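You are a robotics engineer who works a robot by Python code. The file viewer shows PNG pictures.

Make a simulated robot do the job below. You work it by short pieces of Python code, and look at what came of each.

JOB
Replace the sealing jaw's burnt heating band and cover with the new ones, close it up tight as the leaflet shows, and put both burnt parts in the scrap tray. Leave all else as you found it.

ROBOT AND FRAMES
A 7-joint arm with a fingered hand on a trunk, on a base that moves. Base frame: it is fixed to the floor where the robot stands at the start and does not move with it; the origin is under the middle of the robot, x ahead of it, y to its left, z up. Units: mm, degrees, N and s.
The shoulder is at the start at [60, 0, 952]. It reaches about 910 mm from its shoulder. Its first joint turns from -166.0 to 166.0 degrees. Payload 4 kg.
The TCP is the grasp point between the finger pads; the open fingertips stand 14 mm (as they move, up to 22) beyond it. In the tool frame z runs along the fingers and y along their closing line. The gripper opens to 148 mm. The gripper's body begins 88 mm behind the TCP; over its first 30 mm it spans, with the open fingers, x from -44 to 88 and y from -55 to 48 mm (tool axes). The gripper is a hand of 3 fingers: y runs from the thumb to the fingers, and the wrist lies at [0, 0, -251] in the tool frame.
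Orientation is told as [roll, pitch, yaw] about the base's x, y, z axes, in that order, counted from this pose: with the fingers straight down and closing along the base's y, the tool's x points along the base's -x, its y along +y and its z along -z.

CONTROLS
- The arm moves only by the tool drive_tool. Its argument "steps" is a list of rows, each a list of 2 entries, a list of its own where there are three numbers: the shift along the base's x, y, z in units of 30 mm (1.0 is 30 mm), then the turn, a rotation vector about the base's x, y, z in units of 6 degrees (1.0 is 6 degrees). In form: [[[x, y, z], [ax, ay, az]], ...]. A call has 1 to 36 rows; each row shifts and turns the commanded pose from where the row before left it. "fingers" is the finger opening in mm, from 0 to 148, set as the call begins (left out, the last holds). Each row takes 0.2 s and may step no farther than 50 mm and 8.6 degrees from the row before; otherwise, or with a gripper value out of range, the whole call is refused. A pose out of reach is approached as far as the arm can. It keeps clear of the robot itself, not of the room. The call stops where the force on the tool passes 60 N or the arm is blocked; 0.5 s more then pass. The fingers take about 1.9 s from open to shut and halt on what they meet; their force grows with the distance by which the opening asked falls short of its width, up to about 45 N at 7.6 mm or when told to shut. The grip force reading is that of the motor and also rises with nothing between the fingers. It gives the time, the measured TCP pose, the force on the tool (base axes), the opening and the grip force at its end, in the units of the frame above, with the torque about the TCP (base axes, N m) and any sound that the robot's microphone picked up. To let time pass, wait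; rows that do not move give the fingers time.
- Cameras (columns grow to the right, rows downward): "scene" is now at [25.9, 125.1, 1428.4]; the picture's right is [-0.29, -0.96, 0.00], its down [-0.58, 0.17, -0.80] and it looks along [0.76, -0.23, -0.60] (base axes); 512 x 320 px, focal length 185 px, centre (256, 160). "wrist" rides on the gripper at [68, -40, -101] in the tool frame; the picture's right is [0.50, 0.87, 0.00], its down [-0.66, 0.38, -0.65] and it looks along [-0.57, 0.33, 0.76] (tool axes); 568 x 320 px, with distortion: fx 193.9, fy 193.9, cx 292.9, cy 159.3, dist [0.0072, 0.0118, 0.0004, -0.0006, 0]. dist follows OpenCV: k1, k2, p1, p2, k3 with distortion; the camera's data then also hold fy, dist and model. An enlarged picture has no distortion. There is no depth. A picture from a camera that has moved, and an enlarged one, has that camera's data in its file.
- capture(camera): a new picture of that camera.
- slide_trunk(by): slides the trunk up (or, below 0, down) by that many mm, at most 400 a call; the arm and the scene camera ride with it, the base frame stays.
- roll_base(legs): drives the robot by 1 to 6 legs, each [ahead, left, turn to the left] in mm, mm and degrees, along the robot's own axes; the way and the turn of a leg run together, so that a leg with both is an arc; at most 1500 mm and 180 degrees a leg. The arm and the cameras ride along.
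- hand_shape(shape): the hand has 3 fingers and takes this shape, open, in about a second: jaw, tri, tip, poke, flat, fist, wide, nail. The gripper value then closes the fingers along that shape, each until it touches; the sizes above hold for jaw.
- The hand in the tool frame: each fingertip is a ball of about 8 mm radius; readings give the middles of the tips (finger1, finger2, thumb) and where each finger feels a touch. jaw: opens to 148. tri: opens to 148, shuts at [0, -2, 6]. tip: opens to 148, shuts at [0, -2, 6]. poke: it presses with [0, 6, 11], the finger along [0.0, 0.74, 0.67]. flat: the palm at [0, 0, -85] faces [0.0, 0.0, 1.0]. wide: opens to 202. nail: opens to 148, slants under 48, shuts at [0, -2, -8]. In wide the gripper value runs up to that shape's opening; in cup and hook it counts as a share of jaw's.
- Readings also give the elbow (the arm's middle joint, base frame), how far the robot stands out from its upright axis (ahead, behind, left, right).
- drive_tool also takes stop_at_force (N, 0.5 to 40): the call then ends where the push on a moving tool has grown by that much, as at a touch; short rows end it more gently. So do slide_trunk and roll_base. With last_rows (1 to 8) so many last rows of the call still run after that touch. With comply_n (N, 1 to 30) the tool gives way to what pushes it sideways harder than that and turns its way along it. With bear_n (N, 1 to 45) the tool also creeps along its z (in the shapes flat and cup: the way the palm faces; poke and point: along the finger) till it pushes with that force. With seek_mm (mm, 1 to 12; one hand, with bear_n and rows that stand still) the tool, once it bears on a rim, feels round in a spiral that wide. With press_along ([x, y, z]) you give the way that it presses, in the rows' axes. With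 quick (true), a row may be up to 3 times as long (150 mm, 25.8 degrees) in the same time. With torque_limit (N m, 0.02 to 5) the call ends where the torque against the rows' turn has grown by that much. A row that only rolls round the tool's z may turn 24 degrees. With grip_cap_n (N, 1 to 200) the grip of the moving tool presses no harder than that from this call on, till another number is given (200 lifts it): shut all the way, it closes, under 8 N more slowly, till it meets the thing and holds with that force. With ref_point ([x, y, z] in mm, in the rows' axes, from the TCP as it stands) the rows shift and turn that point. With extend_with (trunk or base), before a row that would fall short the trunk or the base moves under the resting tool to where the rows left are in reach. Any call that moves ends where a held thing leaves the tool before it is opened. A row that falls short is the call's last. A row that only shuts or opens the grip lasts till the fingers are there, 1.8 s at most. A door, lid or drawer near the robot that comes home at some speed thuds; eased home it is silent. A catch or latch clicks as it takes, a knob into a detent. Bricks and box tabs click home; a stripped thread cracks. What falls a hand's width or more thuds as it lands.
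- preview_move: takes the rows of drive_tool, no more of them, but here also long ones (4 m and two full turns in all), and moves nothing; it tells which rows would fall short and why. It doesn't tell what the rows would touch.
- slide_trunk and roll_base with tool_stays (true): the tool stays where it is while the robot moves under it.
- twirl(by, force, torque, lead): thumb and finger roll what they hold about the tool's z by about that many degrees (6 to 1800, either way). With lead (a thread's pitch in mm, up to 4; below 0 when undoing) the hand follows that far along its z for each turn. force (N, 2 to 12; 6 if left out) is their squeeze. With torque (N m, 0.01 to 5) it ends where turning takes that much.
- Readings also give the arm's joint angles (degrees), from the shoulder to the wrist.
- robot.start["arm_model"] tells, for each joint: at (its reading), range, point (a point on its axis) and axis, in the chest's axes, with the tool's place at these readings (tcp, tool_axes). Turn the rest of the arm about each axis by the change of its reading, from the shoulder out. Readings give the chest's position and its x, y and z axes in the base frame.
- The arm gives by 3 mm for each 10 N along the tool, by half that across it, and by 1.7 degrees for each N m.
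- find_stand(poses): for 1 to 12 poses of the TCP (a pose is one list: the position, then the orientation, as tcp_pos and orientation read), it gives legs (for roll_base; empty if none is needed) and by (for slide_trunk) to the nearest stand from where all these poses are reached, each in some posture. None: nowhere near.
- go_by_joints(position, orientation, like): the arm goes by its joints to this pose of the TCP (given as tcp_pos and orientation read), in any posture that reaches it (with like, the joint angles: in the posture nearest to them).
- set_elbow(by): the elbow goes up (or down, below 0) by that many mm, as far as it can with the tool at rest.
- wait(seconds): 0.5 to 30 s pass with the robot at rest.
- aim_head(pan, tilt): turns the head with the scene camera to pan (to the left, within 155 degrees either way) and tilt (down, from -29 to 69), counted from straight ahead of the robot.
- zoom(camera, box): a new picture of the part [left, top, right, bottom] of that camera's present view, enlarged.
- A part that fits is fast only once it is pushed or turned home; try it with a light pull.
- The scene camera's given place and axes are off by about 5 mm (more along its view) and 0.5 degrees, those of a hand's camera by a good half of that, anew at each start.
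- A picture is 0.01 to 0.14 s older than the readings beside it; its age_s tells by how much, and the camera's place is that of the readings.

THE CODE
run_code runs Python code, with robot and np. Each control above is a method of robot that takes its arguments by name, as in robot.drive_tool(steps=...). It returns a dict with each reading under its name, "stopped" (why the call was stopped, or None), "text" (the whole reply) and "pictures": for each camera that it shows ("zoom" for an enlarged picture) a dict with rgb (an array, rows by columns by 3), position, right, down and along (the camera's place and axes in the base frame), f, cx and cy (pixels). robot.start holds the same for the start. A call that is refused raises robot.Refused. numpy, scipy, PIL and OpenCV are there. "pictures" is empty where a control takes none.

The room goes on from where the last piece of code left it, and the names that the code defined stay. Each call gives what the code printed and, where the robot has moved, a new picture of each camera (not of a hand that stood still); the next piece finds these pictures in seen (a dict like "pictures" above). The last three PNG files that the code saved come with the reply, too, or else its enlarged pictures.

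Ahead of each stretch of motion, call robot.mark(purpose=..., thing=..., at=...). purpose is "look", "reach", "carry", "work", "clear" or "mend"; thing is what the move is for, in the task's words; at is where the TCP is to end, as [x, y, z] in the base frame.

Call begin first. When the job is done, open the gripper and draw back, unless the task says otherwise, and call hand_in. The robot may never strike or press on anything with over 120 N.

Request:
begin()

```text
The code runs in /workdir/runs/start0.
time: 0.0
tcp_pos: [216.7, -252.4, 996.3]
orientation: [0.0, 0.0, 0.0]
contact_force: [0.2, -0.4, 0.4]
wrist_torque: [0.0, 0.02, 0.0]
finger_gap: 147.9
finger_force: 0.1
shape: jaw
fingertips: [[70.2, 41.8, 6.5], [-71.1, 40.5, 6.0], [-1.4, -81.6, 5.9]]
joint angles: [14.8, -13.7, -36.2, 114.4, -8.3, 76.8, -138.3]
elbow: [5.6, -7.0, 1286.0]
trunk travel left (down, up): [-387.0, 203.0]
robot x, y, heading: [0.4, 0.8, 0.1]
stands out: [299.0, 285.0, 317.0, 343.0]
chest position: [-1.0, -0.6, 951.8]
chest axes: [[1.0, 0.0, 0.0], [0.0, 1.0, 0.0], [0.0, 0.0, 1.0]]
head pan, tilt: [-16.7, 37.0]
at 0 s; pictures: scene, wrist
```

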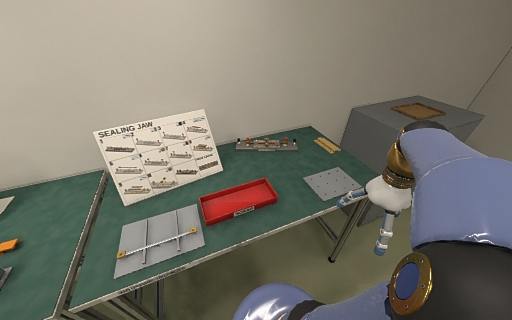

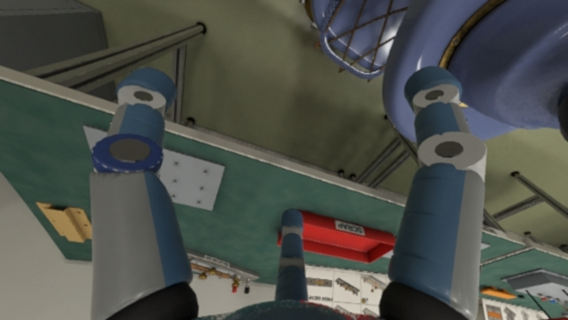

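```python
from PIL import Image
import cv2, json
def save(p,name,scale=1):
    im=Image.fromarray(np.array(p['rgb']).astype(np.uint8))
    if scale!=1: im=im.resize((int(im.width*scale),int(im.height*scale)),Image.LANCZOS)
    im.save(name)
z=robot.zoom(camera='scene',box=[85,100,235,210]); print(z['text'])
p=z['pictures']['zoom']; print(np.array(p['rgb']).shape, {k:v for k,v in p.items() if k!='rgb'})
save(p,'leaf.png')
z=robot.zoom(camera='scene',box=[225,120,310,170]); save(z['pictures']['zoom'],'jaw.png')
z=robot.zoom(camera='scene',box=[105,195,215,285]); save(z['pictures']['zoom'],'spare.png')
print(robot.start['arm_model'])
```

```text
2.91 times; it has an f, cx and cy of its own
(320, 512, 3) {'position': array([  25.9,  125.1, 1428.4]), 'right': array([-0.2878, -0.9577,  0.    ]), 'down': array([-0.577 ,  0.1734, -0.7981]), 'along': array([ 0.7644, -0.2297, -0.6025]), 'f': 538.9, 'cx': 535.3, 'cy': 174.5, 'age_s': 0.043}
{'at': [14.77, -13.7, -36.18, 114.43, -8.25, 76.84, -138.26], 'range': [[-164.0, 164.0], [-84.0, 118.0], [-147.0, 147.0], [2.0, 147.0], [-164.0, 164.0], [-115.0, 115.0], [-172.0, 172.0]], 'point': [[60.0, 0.0, -161.7], [60.0, 0.0, 0.2], [36.9, 6.1, 98.3], [5.2, -7.8, 334.2], [73.8, -92.7, 345.8], [216.3, -252.5, 295.7], [216.3, -252.5, 225.7]], 'axis': [[0.0, 0.0, -1.0], [0.2549, 0.967, 0.0], [-0.2289, 0.0603, 0.9716], [0.7603, 0.6343, 0.1398], [0.6481, -0.7267, -0.2278], [0.7463, 0.6656, 0.0], [0.0, 0.0, -1.0]], 'slides': [False, False, False, False, False, False, False], 'tcp': [216.4, -252.5, 45.0], 'tool_axes': [[-1.0, 0.0001, 0.0], [0.0001, 1.0, 0.0], [0.0, 0.0, -1.0]]}
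at 0 s; pictures: leaf.png, jaw.png, spare.png
```

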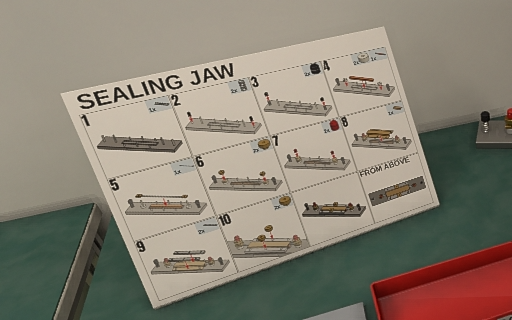

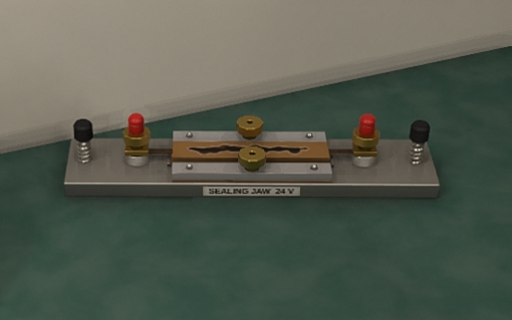

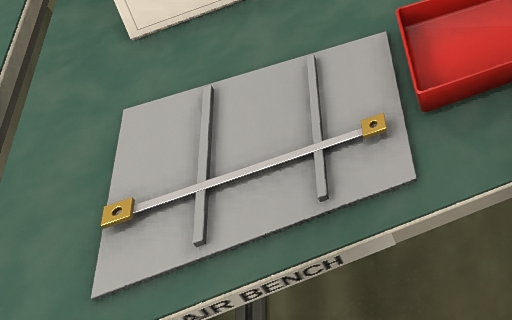

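```python
def zs(box,name,cam='scene',scale=2):
    z=robot.zoom(camera=cam,box=box); p=z['pictures']['zoom']; save(p,name,scale); return p
zs([95,120,165,165],'l1.png')
zs([150,105,220,150],'l2.png')
zs([110,160,180,205],'l3.png')
```

```text
at 0 s; pictures: l1.png, l2.png, l3.png
```

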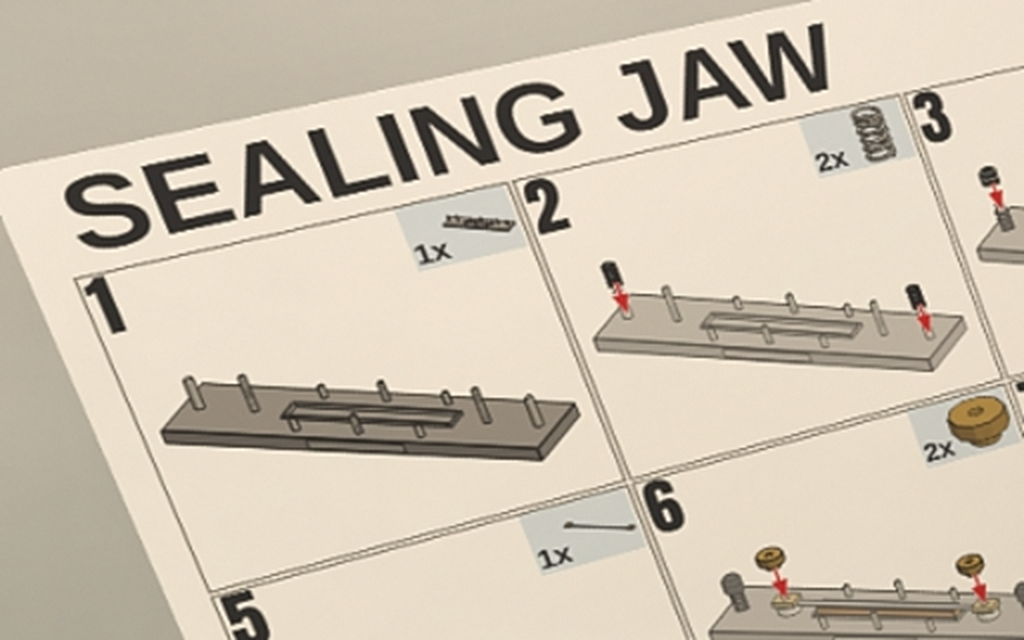

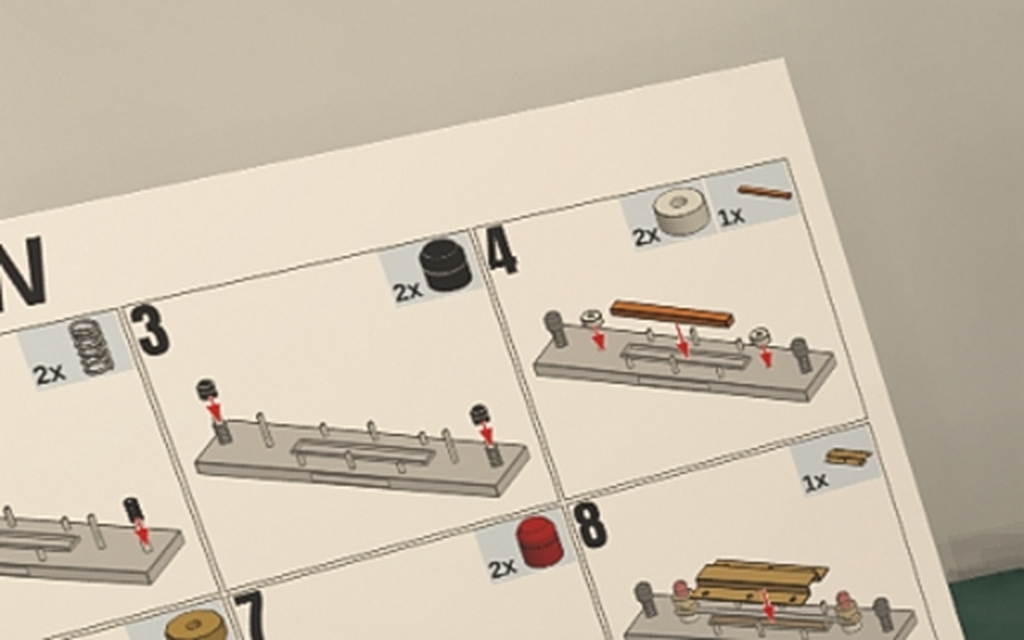

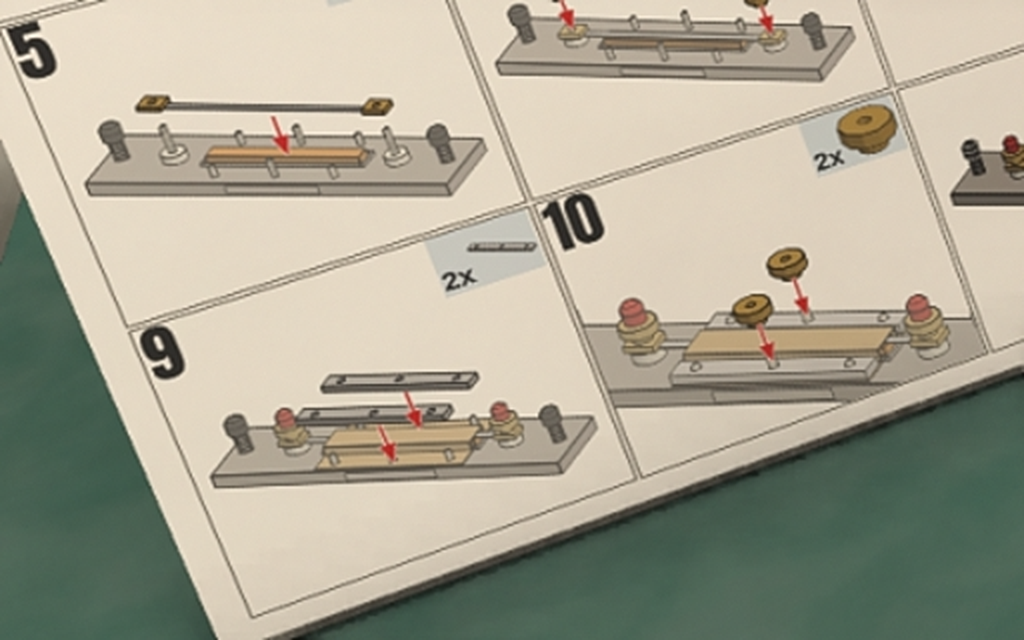

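```python
zs([160,135,230,180],'l1.png')
zs([295,125,365,170],'l2.png')
zs([295,160,375,210],'l3.png')
```

```text
at 0 s; pictures: l1.png, l2.png, l3.png
```

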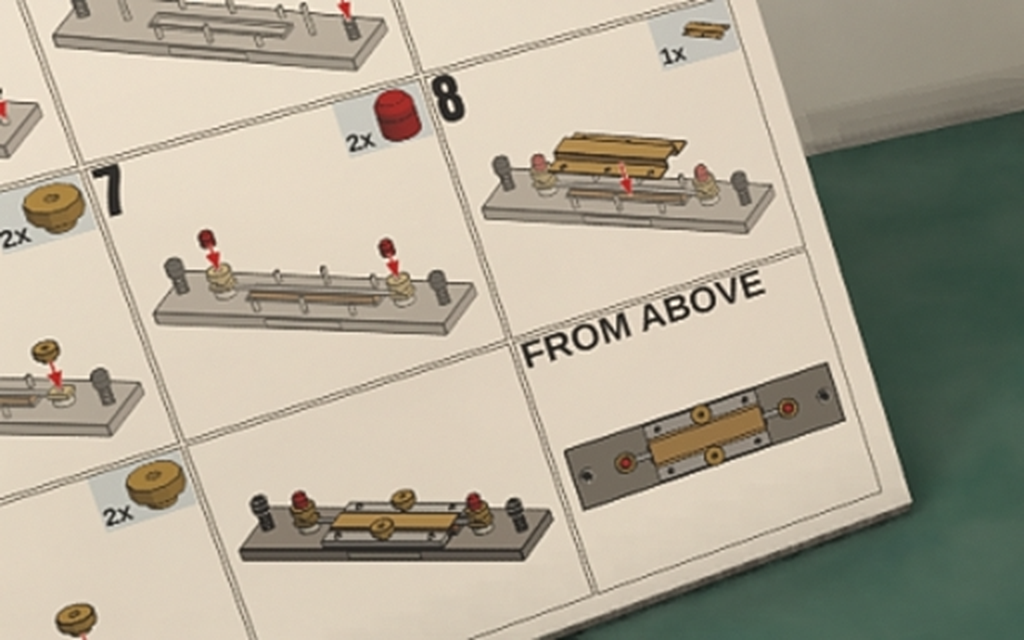

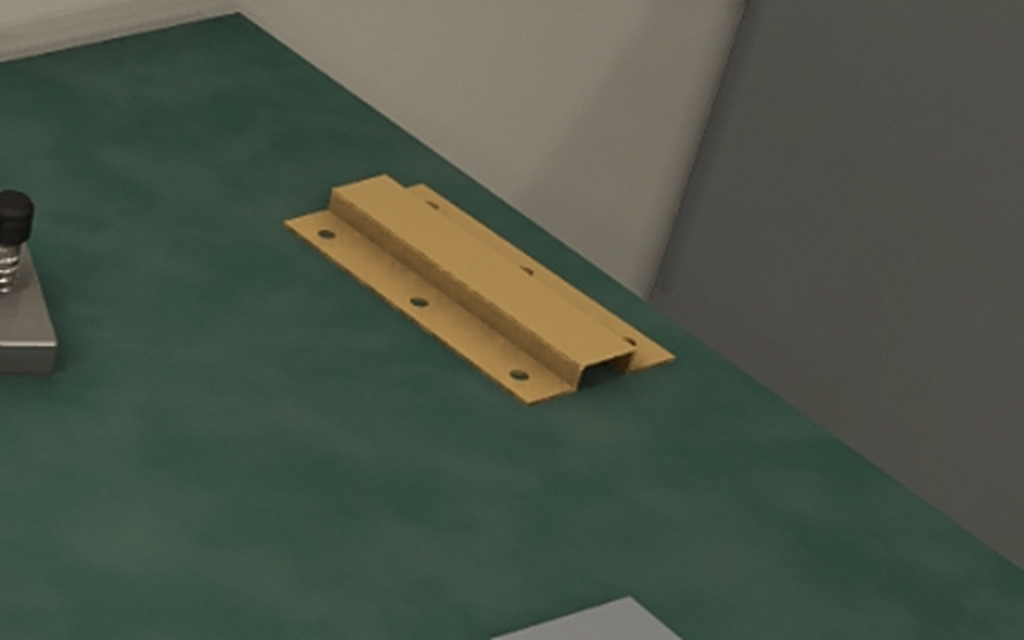

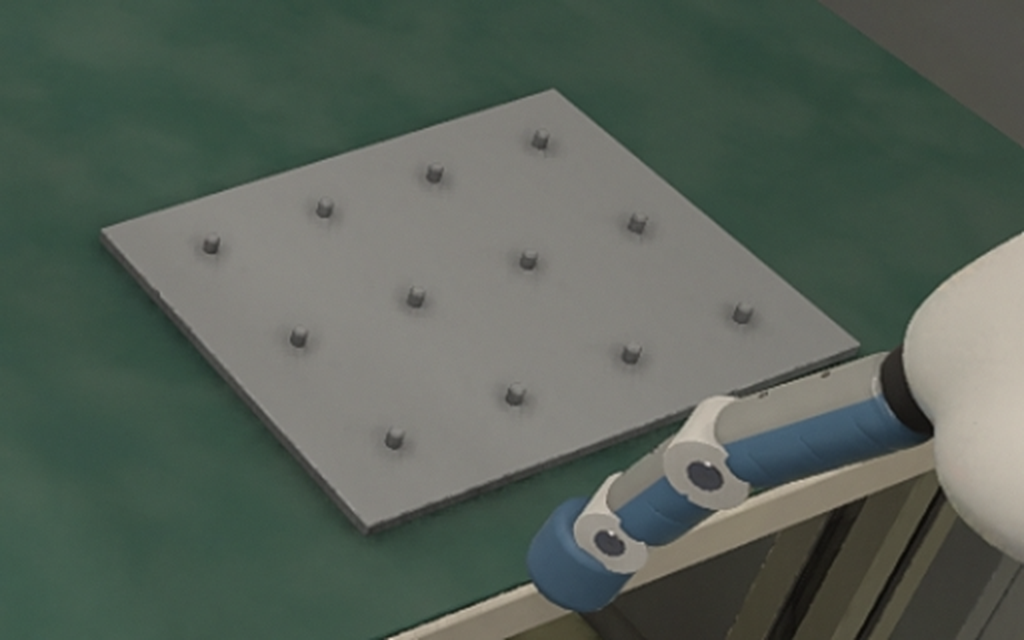

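```python
w=robot.capture(camera='wrist')['pictures']['wrist']
print({k:v for k,v in w.items() if k!='rgb'})
pw1=zs([70,110,240,230],'w1.png',cam='wrist')
print({k:v for k,v in pw1.items() if k!='rgb'})
ps1=zs([295,160,375,210],'s1.png')
print({k:v for k,v in ps1.items() if k!='rgb'})
pw2=zs([170,230,290,305],'w2.png',cam='wrist')
print({k:v for k,v in pw2.items() if k!='rgb'})
```

```text
{'position': array([ 148.2, -293.1, 1098.1]), 'right': array([-5.00e-01,  8.66e-01, -4.00e-04]), 'down': array([0.6544, 0.3781, 0.6549]), 'along': array([ 0.5673,  0.3272, -0.7557]), 'f': 193.9, 'cx': 292.9, 'cy': 159.3, 'fy': 193.9, 'dist': array([ 0.0072,  0.0118,  0.0004, -0.0006,  0.    ]), 'model': 'radial', 'age_s': 0.054}
{'position': array([ 148.2, -293.1, 1098.1]), 'right': array([-5.00e-01,  8.66e-01, -4.00e-04]), 'down': array([0.6544, 0.3781, 0.6549]), 'along': array([ 0.5673,  0.3272, -0.7557]), 'f': 516.9, 'cx': 642.8, 'cy': 131.1, 'age_s': 0.054}
{'position': array([  25.9,  125.1, 1428.4]), 'right': array([-0.2878, -0.9577,  0.    ]), 'down': array([-0.577 ,  0.1734, -0.7981]), 'along': array([ 0.7644, -0.2297, -0.6025]), 'f': 1185.5, 'cx': -249.6, 'cy': 0.0, 'age_s': 0.043}
{'position': array([ 148.2, -293.1, 1098.1]), 'right': array([-5.00e-01,  8.66e-01, -4.00e-04]), 'down': array([0.6544, 0.3781, 0.6549]), 'along': array([ 0.5673,  0.3272, -0.7557]), 'f': 831.7, 'cx': 551.2, 'cy': -300.7, 'age_s': 0.054}
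at 0 s; pictures: w1.png, s1.png, w2.png
```

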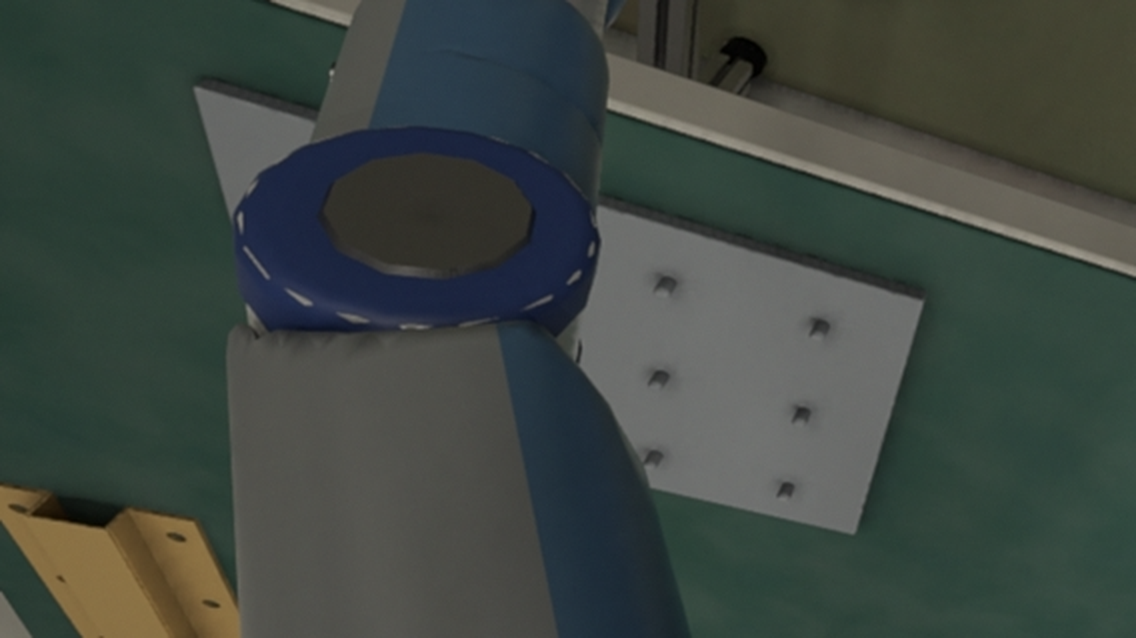

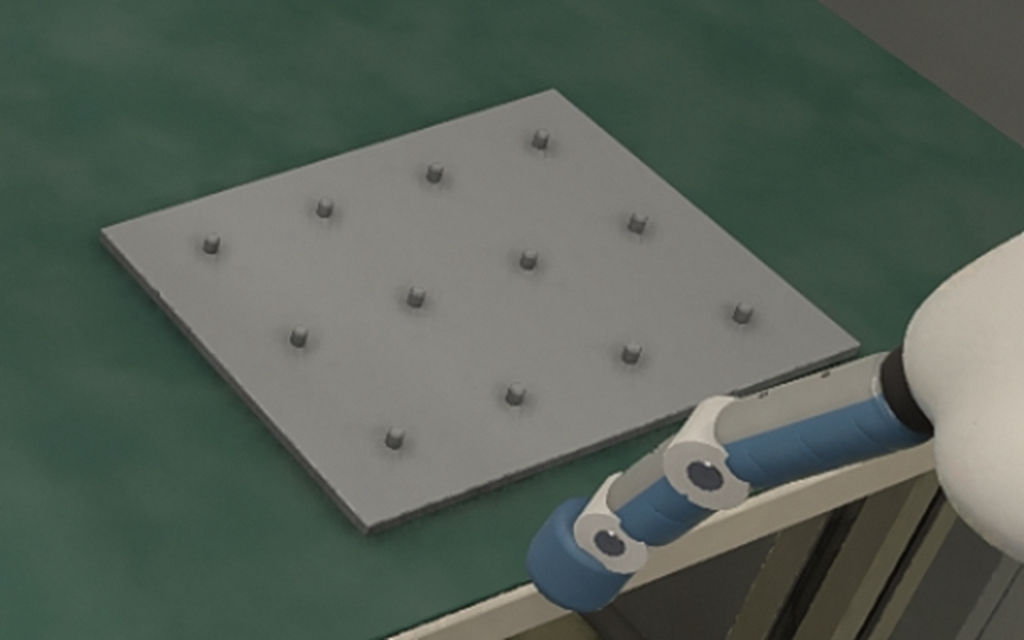

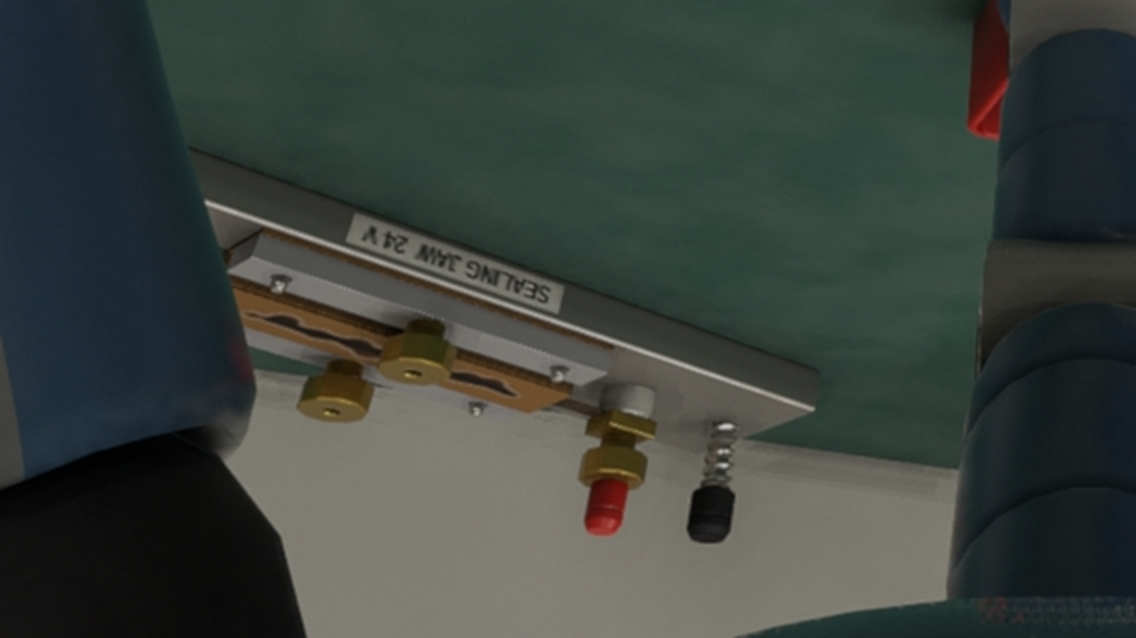

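```python
def ray(p,u,v,s=2):
    u=(u+0.5)/s-0.5 if False else u/s; v=v/s
    d=np.array(p['along'])+(u-p['cx'])/p['f']*np.array(p['right'])+(v-p['cy'])/p['f']*np.array(p['down'])
    return np.array(p['position'],float),d/np.linalg.norm(d)
def tri(*rays):
    A=np.zeros((3,3));b=np.zeros(3)
    for o,d in rays:
        M=np.eye(3)-np.outer(d,d);A+=M;b+=M@o
    x=np.linalg.solve(A,b)
    return x,[round(float(np.linalg.norm((np.eye(3)-np.outer(d,d))@(x-o))),1) for o,d in rays]
def onz(p,u,v,z,s=2):
    o,d=ray(p,u,v,s); return o+d*(z-o[2])/d[2]
def proj(p,X,s=2):
    r=np.array(X,float)-np.array(p['position']); zz=r@np.array(p['along'])
    return np.array([(r@np.array(p['right'])/zz*p['f']+p['cx'])*s,(r@np.array(p['down'])/zz*p['f']+p['cy'])*s])
np.set_printoptions(precision=1,suppress=True,linewidth=160)
print(tri(ray(ps1,368,526),ray(pw1,924,298)))
print(tri(ray(ps1,101,231),ray(pw1,856,533)))
print(tri(ray(ps1,860,345),ray(pw1,194,87)))
pj=zs([225,120,310,170],'jaw.png')
print(tri(ray(pj,271,232),ray(pw2,603,528)))
print(tri(ray(pj,504,305),ray(pw2,415,372)))
print(tri(ray(pj,499,243),ray(pw2,333,410)))
print(tri(ray(pj,130,368),ray(pw2,815,408)))
```

```text
(array([ 422.9, -281. ,  839.7]), [3.7, 3.7])
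(array([ 570.7, -265. ,  840.9]), [3.3, 3.3])
(array([ 448.2, -492.2,  836.7]), [2.3, 2.3])
(array([900.3, -86.2, 901. ]), [4.7, 4.7])
(array([ 842.9, -181.2,  878.7]), [4.6, 4.6])
(array([ 896.9, -197.7,  878.5]), [4.5, 4.5])
(array([879.6, -12.6, 852.9]), [4.5, 4.5])
at 0 s; pictures: jaw.png
```

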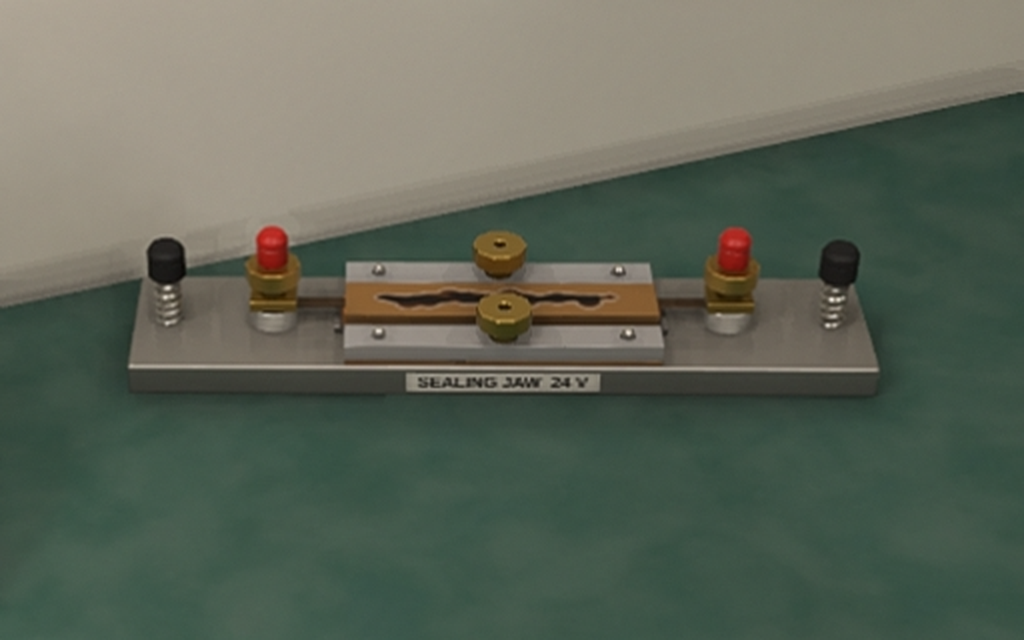

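```python
S=robot.capture(camera='scene')['pictures']['scene']
save(S,'S.png',2.5)
ZT=836
for n,(u,v) in dict(trayFL=(208,226),trayFR=(277,201),trayBL=(199,197),trayBR=(266,177),restFL=(114,278),restFR=(205,245),restBL=(122,226),restBR=(196,204),bandL=(121,254),bandR=(193,231),cover1=(315,141),cover2=(335,153),leafL=(124,206),leafR=(223,170),tabFL=(71,311),tabBR=(311,126)).items():
    print(n,onz(S,u,v,ZT,1))
for n,(u,v,z) in dict(capL=(271,232,901),capR=(735,235,901),nutF=(504,305,878),nutB=(499,243,878),FL=(130,368,852),FR=(878,370,852),BL=(142,277,852),BR=(858,279,852)).items():
    print(n,onz(pj,u,v,z))
for pts in ([[843,-181,880,0,0,0],[897,-198,880,0,0,0],[900,-86,900,0,0,0],[840,-300,900,0,0,0],[500,-380,850,0,0,0],[700,-520,850,0,0,0],[550,0,880,0,0,0]],
            [[843,-181,880,0,0,0],[897,-198,880,0,0,0],[900,-86,900,0,0,0],[840,-300,900,0,0,0],[500,-380,850,0,0,0],[700,-520,850,0,0,0],[550,0,880,0,0,0],[470,300,860,0,0,0]]):
    print(robot.find_stand(poses=pts)['text'])
```

```text
trayFL [448.9 178.7 836. ]
trayFR [ 485.1 -102.9  836. ]
trayBL [599.4 202.6 836. ]
trayBR [ 636.  -107.6  836. ]
restFL [355.1 453.1 836. ]
restFR [379.8 194.6 836. ]
restBL [538.2 475.8 836. ]
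restBR [564.8 216.2 836. ]
bandL [426.5 452.2 836. ]
bandR [444.  231.1 836. ]
cover1 [ 858.7 -503.7  836. ]
cover2 [ 712.6 -542.3  836. ]
leafL [637.2 492.  836. ]
leafR [745.8  79.5 836. ]
tabFL [300.7 535.6 836. ]
tabBR [1045.6 -584.2  836. ]
capL [908.2 -90.1 901. ]
capR [ 843.3 -296.4  901. ]
nutF [ 851. -186.  878.]
nutB [ 904.8 -202.4  878. ]
FL [888.  -15.7 852. ]
FR [ 786.3 -348.3  852. ]
BL [966.  -37.9 852. ]
BR [ 862.4 -376.1  852. ]
legs: [[375.0, -225.0, 0.0]]
by: -100.0
legs: [[375.0, -150.0, 0.0], [0.0, 0.0, 15.0]]
by: -100.0
at 0 s; pictures: scene, wrist, S.png
```

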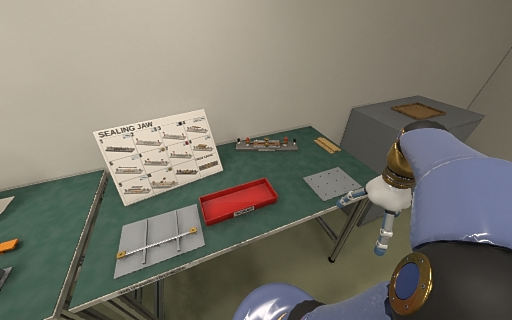

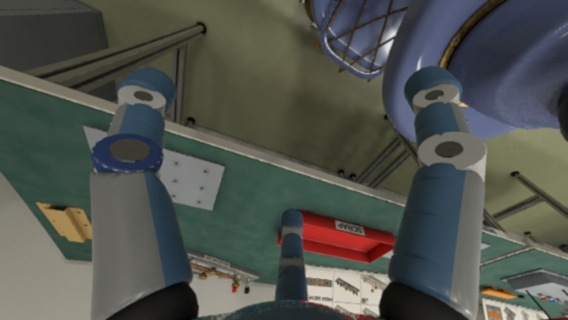

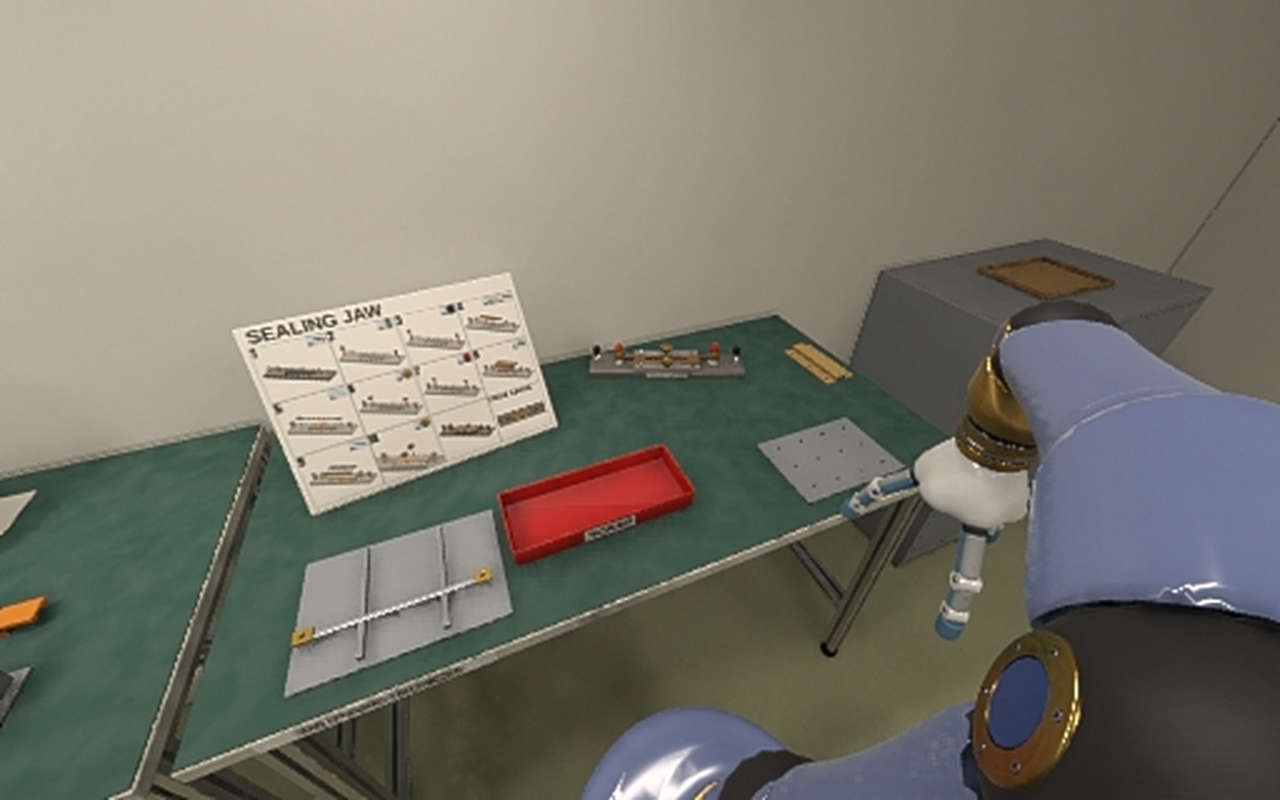

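```python
W0=robot.capture(camera='wrist')['pictures']['wrist']; save(W0,'W0.png',2)
robot.mark(purpose='look',thing='room between the trunk and the bench',at=[216.7,-252.4,996.3])
r=robot.aim_head(pan=-16.7,tilt=66)
print(r['text'])
S1=robot.capture(camera='scene')['pictures']['scene']; save(S1,'S1.png',2.5)
print({k:v for k,v in S1.items() if k!='rgb'})
```

```text
time: 1.3
tcp_pos: [216.7, -252.4, 996.3]
orientation: [0.0, 0.0, 0.0]
contact_force: [-0.3, -0.5, 0.5]
wrist_torque: [0.0, -0.01, -0.01]
finger_gap: 147.9
finger_force: 0.0
shape: jaw
fingertips: [[70.2, 41.8, 6.5], [-71.1, 40.5, 6.0], [-1.4, -81.6, 5.9]]
joint angles: [14.8, -13.7, -36.2, 114.4, -8.3, 76.8, -138.3]
elbow: [5.6, -7.0, 1286.0]
trunk travel left (down, up): [-387.0, 203.0]
robot x, y, heading: [0.4, 0.8, 0.1]
stands out: [299.0, 285.0, 321.0, 343.0]
chest position: [-1.0, -0.6, 951.8]
chest axes: [[1.0, 0.0, 0.0], [0.0, 1.0, 0.0], [0.0, 0.0, 1.0]]
head pan, tilt: [-16.7, 66.0]
{'position': array([  -1.7,  133.4, 1389.6]), 'right': array([-0.3, -1. ,  0. ]), 'down': array([-0.9,  0.3, -0.4]), 'along': array([ 0.4, -0.1, -0.9]), 'f': 185.2, 'cx': 256.0, 'cy': 160.0, 'age_s': 0.043}
at 1 s; pictures: scene, wrist, W0.png, S1.png
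```

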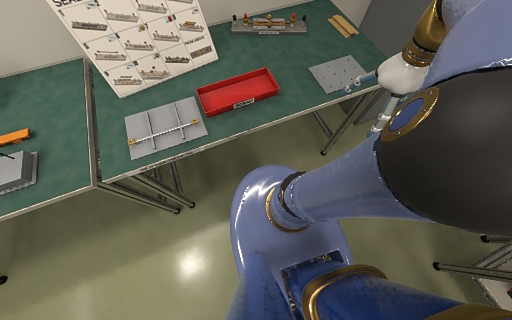

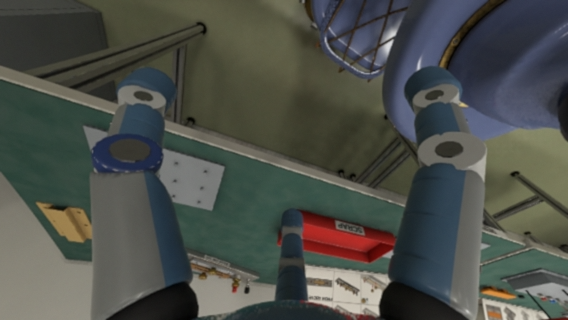

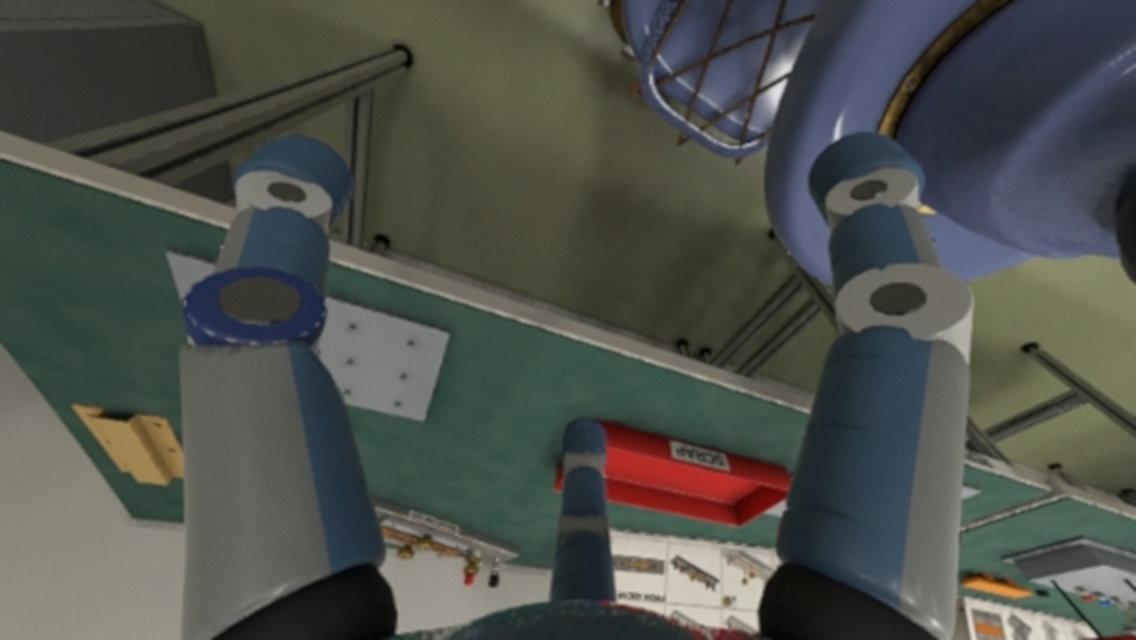

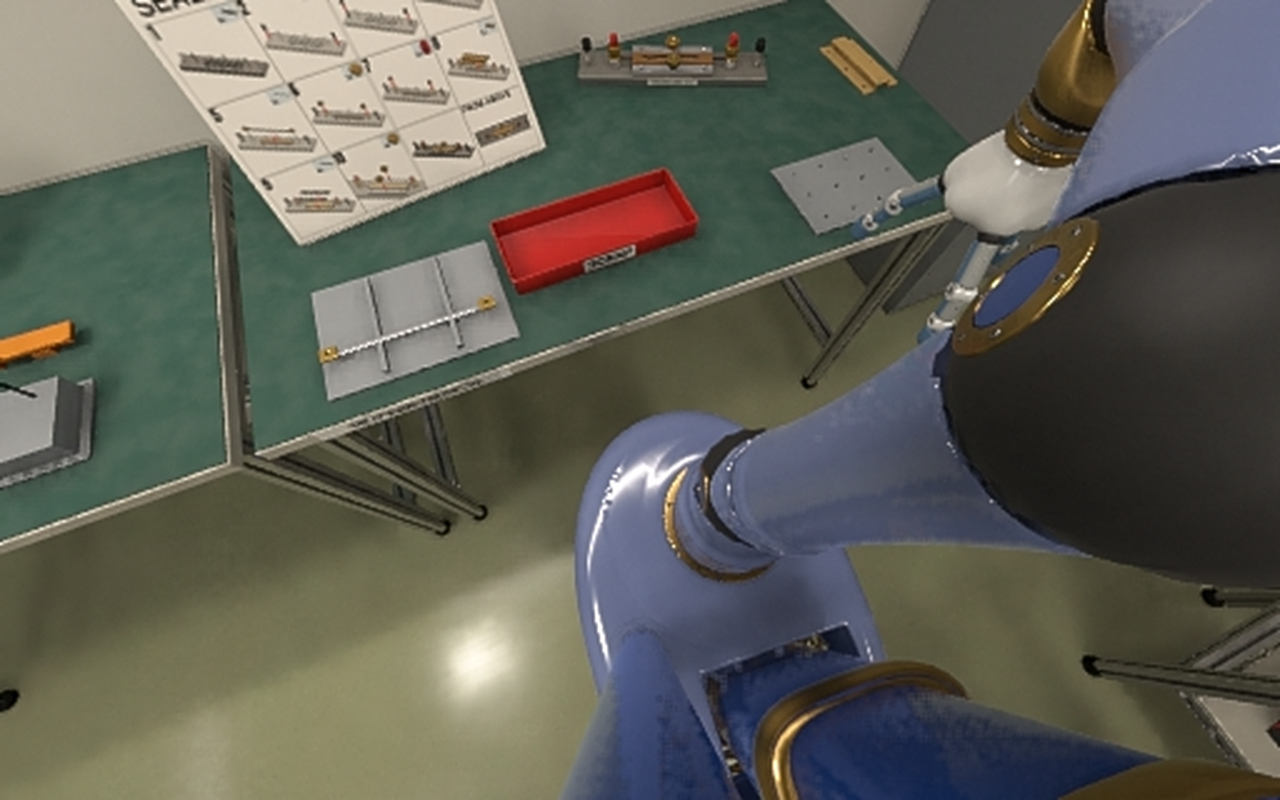

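```python
for z in (790,750,700):
    print(z,[onz(S1,u,v,z,2.5)[:2] for u,v in [(680,410),(630,425),(590,475),(575,560),(600,670),(740,422),(850,560),(885,660),(705,675),(850,625)]])
print('ring',[onz(S1,u,v,790,2.5)[:2] for u,v in [(664,510),(680,470),(730,580),(770,565)]])
print('edge',[onz(S1,u,v,836,2.5)[:2] for u,v in [(255,457),(500,378),(700,300),(850,247),(950,212)]])
print('legs',[onz(S1,u,v,0,2.5)[:2] for u,v in [(480,512),(443,527),(808,382)]])
for z in (790,750,700,650):
    print(z,[onz(W0,u,v,z,2)[:2] for u,v in [(820,10),(785,90),(765,180),(780,240),(820,280),(980,275),(1030,258)]])
print('ring',[onz(W0,u,v,790,2)[:2] for u,v in [(885,120),(930,50),(990,5)]])
print('base',[onz(W0,u,v,300,2)[:2] for u,v in [(612,10),(645,90),(690,140),(740,155)]])
```

```text
790 [array([223.2,   7.2]), array([221.8,  80.7]), array([169.1, 151.1]), array([ 71. , 194.9]), array([-51.5, 195.3]), array([182.1, -66.8]), array([ -26.2, -128.6]), array([-135. , -116.7]), array([-90.1,  83.9]), array([-91.2, -95.3])]
750 [array([238.2,  -1.3]), array([236.7,  77.2]), array([180.5, 152.3]), array([ 75.8, 199. ]), array([-54.8, 199.5]), array([194.4, -80.2]), array([ -27.9, -146.1]), array([-143.9, -133.4]), array([-96. ,  80.5]), array([ -97.2, -110.5])]
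700 [array([257. , -11.8]), array([255.3,  72.8]), array([194.8, 153.7]), array([ 81.9, 204.2]), array([-59. , 204.6]), array([209.7, -96.8]), array([ -29.9, -168. ]), array([-155. , -154.2]), array([-103.4,   76.4]), array([-104.7, -129.6])]
ring [array([97.4, 71.5]), array([141.3,  34.9]), array([-5.2, 20.9]), array([ -3.3, -32.2])]
edge [array([297.8, 542.2]), array([319.2, 232.5]), array([361.3, -66.4]), array([ 387.9, -320.2]), array([ 406.8, -506.6])]
legs [array([379.4, 514.4]), array([367.3, 624.8]), array([ 492.5, -601.6])]
790 [array([  86.6, -160.6]), array([ 127.9, -144.9]), array([ 180.1, -108.8]), array([212.1, -55.9]), array([223.3,  11.8]), array([142.8, 139.5]), array([109.6, 159.1])]
750 [array([  78.6, -143.4]), array([ 125.2, -125.7]), array([184.2, -84.8]), array([220.4, -25.1]), array([233.1,  51.4]), array([142.1, 195.6]), array([104.5, 217.8])]
700 [array([  68.6, -121.9]), array([ 122. , -101.7]), array([189.4, -54.9]), array([230.8,  13.4]), array([245.3, 100.8]), array([141.2, 265.8]), array([ 98.3, 291.2])]
650 [array([  58.6, -100.4]), array([118.7, -77.6]), array([194.5, -25. ]), array([241.1,  51.9]), array([257.5, 150.3]), array([140.4, 336. ]), array([ 92. , 364.6])]
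ring [array([104.8, -66.8]), array([ 64.2, -80.7]), array([ 32.4, -71.7])]
base [array([ 156.2, -240.1]), array([ 221.7, -127.8]), array([247.5,  -1.9]), array([219.7, 102.8])]
at 1 s; pictures: none, as the robot has not moved
```

```python
robot.mark(purpose='reach',thing='sealing jaw (raise the trunk over the bench top)',at=[216.7,-252.4,996.3])
r=robot.slide_trunk(by=200,tool_stays=True)
print(r['text'])
W1=robot.capture(camera='wrist')['pictures']['wrist']; save(W1,'W1.png',2)
print({k:v for k,v in W1.items() if k!='rgb'})
```

```text
time: 5.0
tcp_pos: [216.5, -252.4, 996.0]
orientation: [0.0, 0.0, 0.0]
contact_force: [0.0, -0.2, -0.8]
wrist_torque: [0.02, 0.02, 0.01]
finger_gap: 147.9
finger_force: 0.0
shape: jaw
fingertips: [[70.2, 41.8, 6.5], [-71.1, 40.5, 6.0], [-1.4, -81.6, 5.9]]
joint angles: [17.9, 8.1, -42.4, 136.6, 8.9, 37.7, -157.1]
elbow: [124.1, -45.7, 1482.4]
trunk travel left (down, up): [-587.0, 3.0]
robot x, y, heading: [0.4, 0.8, 0.1]
stands out: [299.0, 285.0, 321.0, 343.0]
chest position: [-0.4, 0.4, 1152.9]
chest axes: [[1.0, 0.0, 0.0001], [0.0, 1.0, -0.0001], [-0.0001, 0.0001, 1.0]]
head pan, tilt: [-16.7, 66.0]
{'position': array([ 147.9, -293.1, 1097.8]), 'right': array([-0.5,  0.9, -0. ]), 'down': array([0.7, 0.4, 0.7]), 'along': array([ 0.6,  0.3, -0.8]), 'f': 193.9, 'cx': 292.9, 'cy': 159.3, 'fy': 193.9, 'dist': array([ 0.,  0.,  0., -0.,  0.]), 'model': 'radial', 'age_s': 0.048}
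at 5 s; pictures: scene, wrist, W1.png
```

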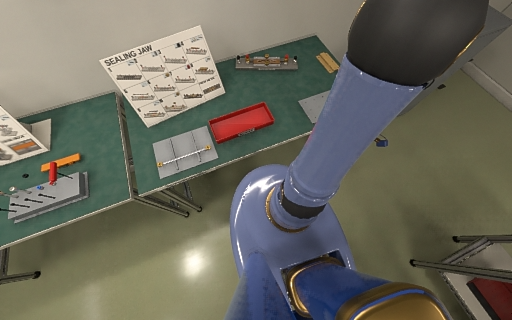

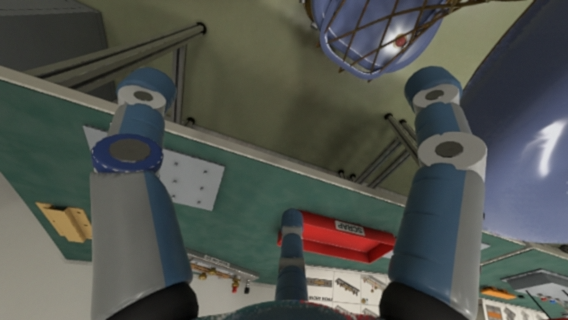

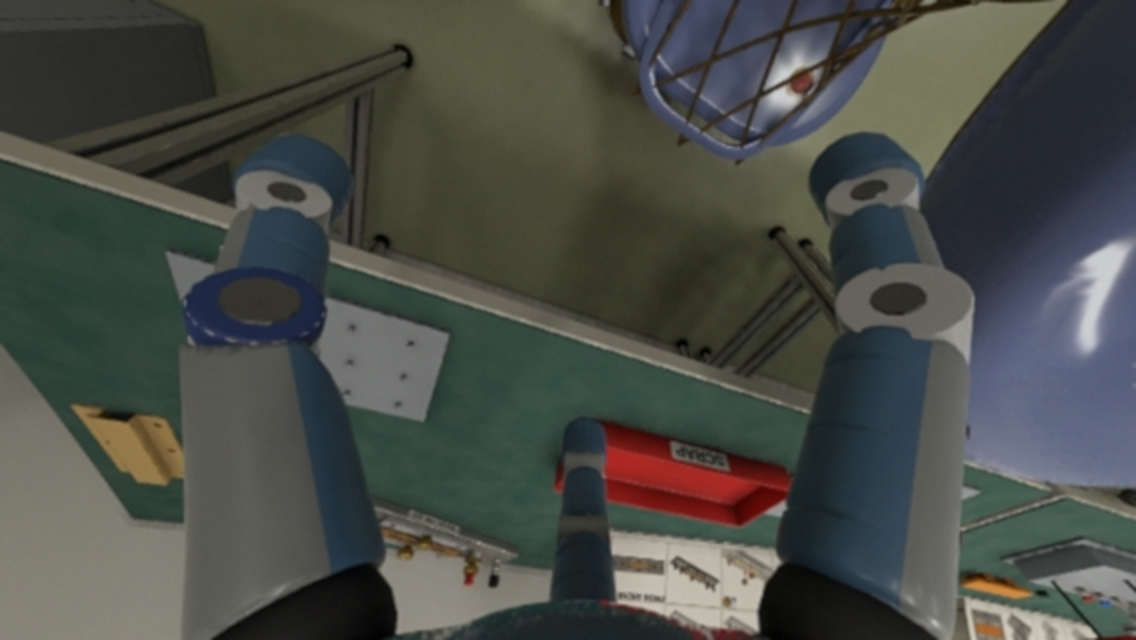

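```python
for z in (960,930,900,870):
    print(z,[onz(W1,u,v,z,2)[:2] for u,v in [(925,185),(960,130),(1000,80),(1075,0)]])
from scipy.spatial.transform import Rotation as Rot
AM=robot.start['arm_model']
q0=np.array(AM['at']);PT=np.array(AM['point']);AX=np.array(AM['axis']);RNG=np.array(AM['range'])
T0=np.array(AM['tool_axes']).T; TCP0=np.array(AM['tcp'])
def fk(q):
    R=np.eye(3);t=np.zeros(3);el=None
    for i in range(7):
        Ri=Rot.from_rotvec(AX[i]/np.linalg.norm(AX[i])*np.radians(q[i]-q0[i])).as_matrix()
        if i==3: el=R@PT[3]+t
        t=R@(PT[i]-Ri@PT[i])+t; R=R@Ri
    return R@TCP0+t,R@T0,el
print(fk([17.9, 8.1, -42.4, 136.6, 8.9, 37.7, -157.1]))
RD=np.diag([-1.,1,-1])
def Rtool(o): return Rot.from_euler('xyz',o,degrees=True).as_matrix()@RD
from scipy.optimize import least_squares
def ik(p,yaw,chest,qi):
    Rt=Rtool([0,0,yaw])
    def f(q):
        a,R,e=fk(q)
        return np.r_[a+chest-p,300*Rot.from_matrix(R@Rt.T).as_rotvec(),0.05*q[2],0.001*(q-qi)]
    s=least_squares(f,qi); return s.x,np.abs(s.fun[:6]).max()
ch=np.array([255,-170,1153.])
for p in ([900,-200,880],[908,-90,900],[843,-296,900],[560,-380,850],[785,-523,850],[542,43,880],[435,342,860]):
    q,e=ik(np.array(p,float),0,ch,np.array([0,60,0,60,0,60,-170.])); print(p,q,round(e,1))
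```

```text
960 [array([ 134.5, -159.2]), array([ 118. , -167.6]), array([ 104., -172.]), array([  83.9, -175.1])]
930 [array([ 131.6, -130.1]), array([ 111.5, -140.3]), array([  94.4, -145.6]), array([  70. , -149.4])]
900 [array([ 128.7, -100.9]), array([ 104.9, -113. ]), array([  84.9, -119.2]), array([  56.1, -123.7])]
870 [array([125.7, -71.8]), array([ 98.4, -85.7]), array([ 75.3, -92.9]), array([ 42.1, -98. ])]
(array([ 216.4, -252.9, -154.8]), array([[-1., -0., -0.],
       [-0.,  1., -0.],
       [ 0., -0., -1.]]), array([123.1, -46.2, 329.6]))
[900, -200, 880] [  2.9  58.6  -0.   68.7   0.   52.7 -92.9] 0.0
[908, -90, 900] [ -7.7  58.9  -0.   64.1   0.   57.1 -82.3] 0.0
[843, -296, 900] [  13.4   49.7   -0.    83.     0.    47.3 -103.4] 0.0
[560, -380, 850] [  40.6   34.5   -0.1  133.7    0.1   11.8 -130.7] 0.0
[785, -523, 850] [  36.9   62.2   -0.    67.2    0.    50.6 -126.9] 0.0
[542, 43, 880] [-43.3  28.1  -0.1 136.6   0.1  15.3 -46.9] 0.0
[435, 342, 860] [-76.8  51.9  -0.   87.4   0.   40.7 -13.2] 0.0
at 5 s; pictures: none, as the robot has not moved
```

```python
print([onz(S1,u,v,0,2.5) for u,v in [(1090,665),(1212,597)]])
pegs_px=[(211,240),(325,204),(435,169),(541,135),(299,333),(416,292),(529,256),(638,219),(395,434),(516,390),(632,349),(743,309)]
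for u,v in pegs_px: print(onz(ps1,u,v,845),end=' ')
S2=robot.capture(camera='scene')['pictures']['scene']
print()
pa=zs([225,35,310,88],'a.png'); pb=zs([145,120,230,185],'b.png'); pc=zs([200,95,285,150],'c.png')
```

```text
[array([-475.3, -954.5,    0. ]), array([ -434. , -1386.4,     0. ])]
[ 555.1 -301.   845. ] [ 560.2 -351.   845. ] [ 565.5 -401.1  845. ] [ 570.9 -451.1  845. ] [ 504.7 -305.8  845. ] [ 510.6 -356.1  845. ] [ 514.9 -405.5  845. ] [ 520.3 -455.5  845. ] [ 454.7 -310.7  845. ] [ 460.2 -360.9  845. ] [ 465.2 -410.6  845. ] [ 470.5 -460.2  845. ]
at 5 s; pictures: a.png, b.png, c.png
```

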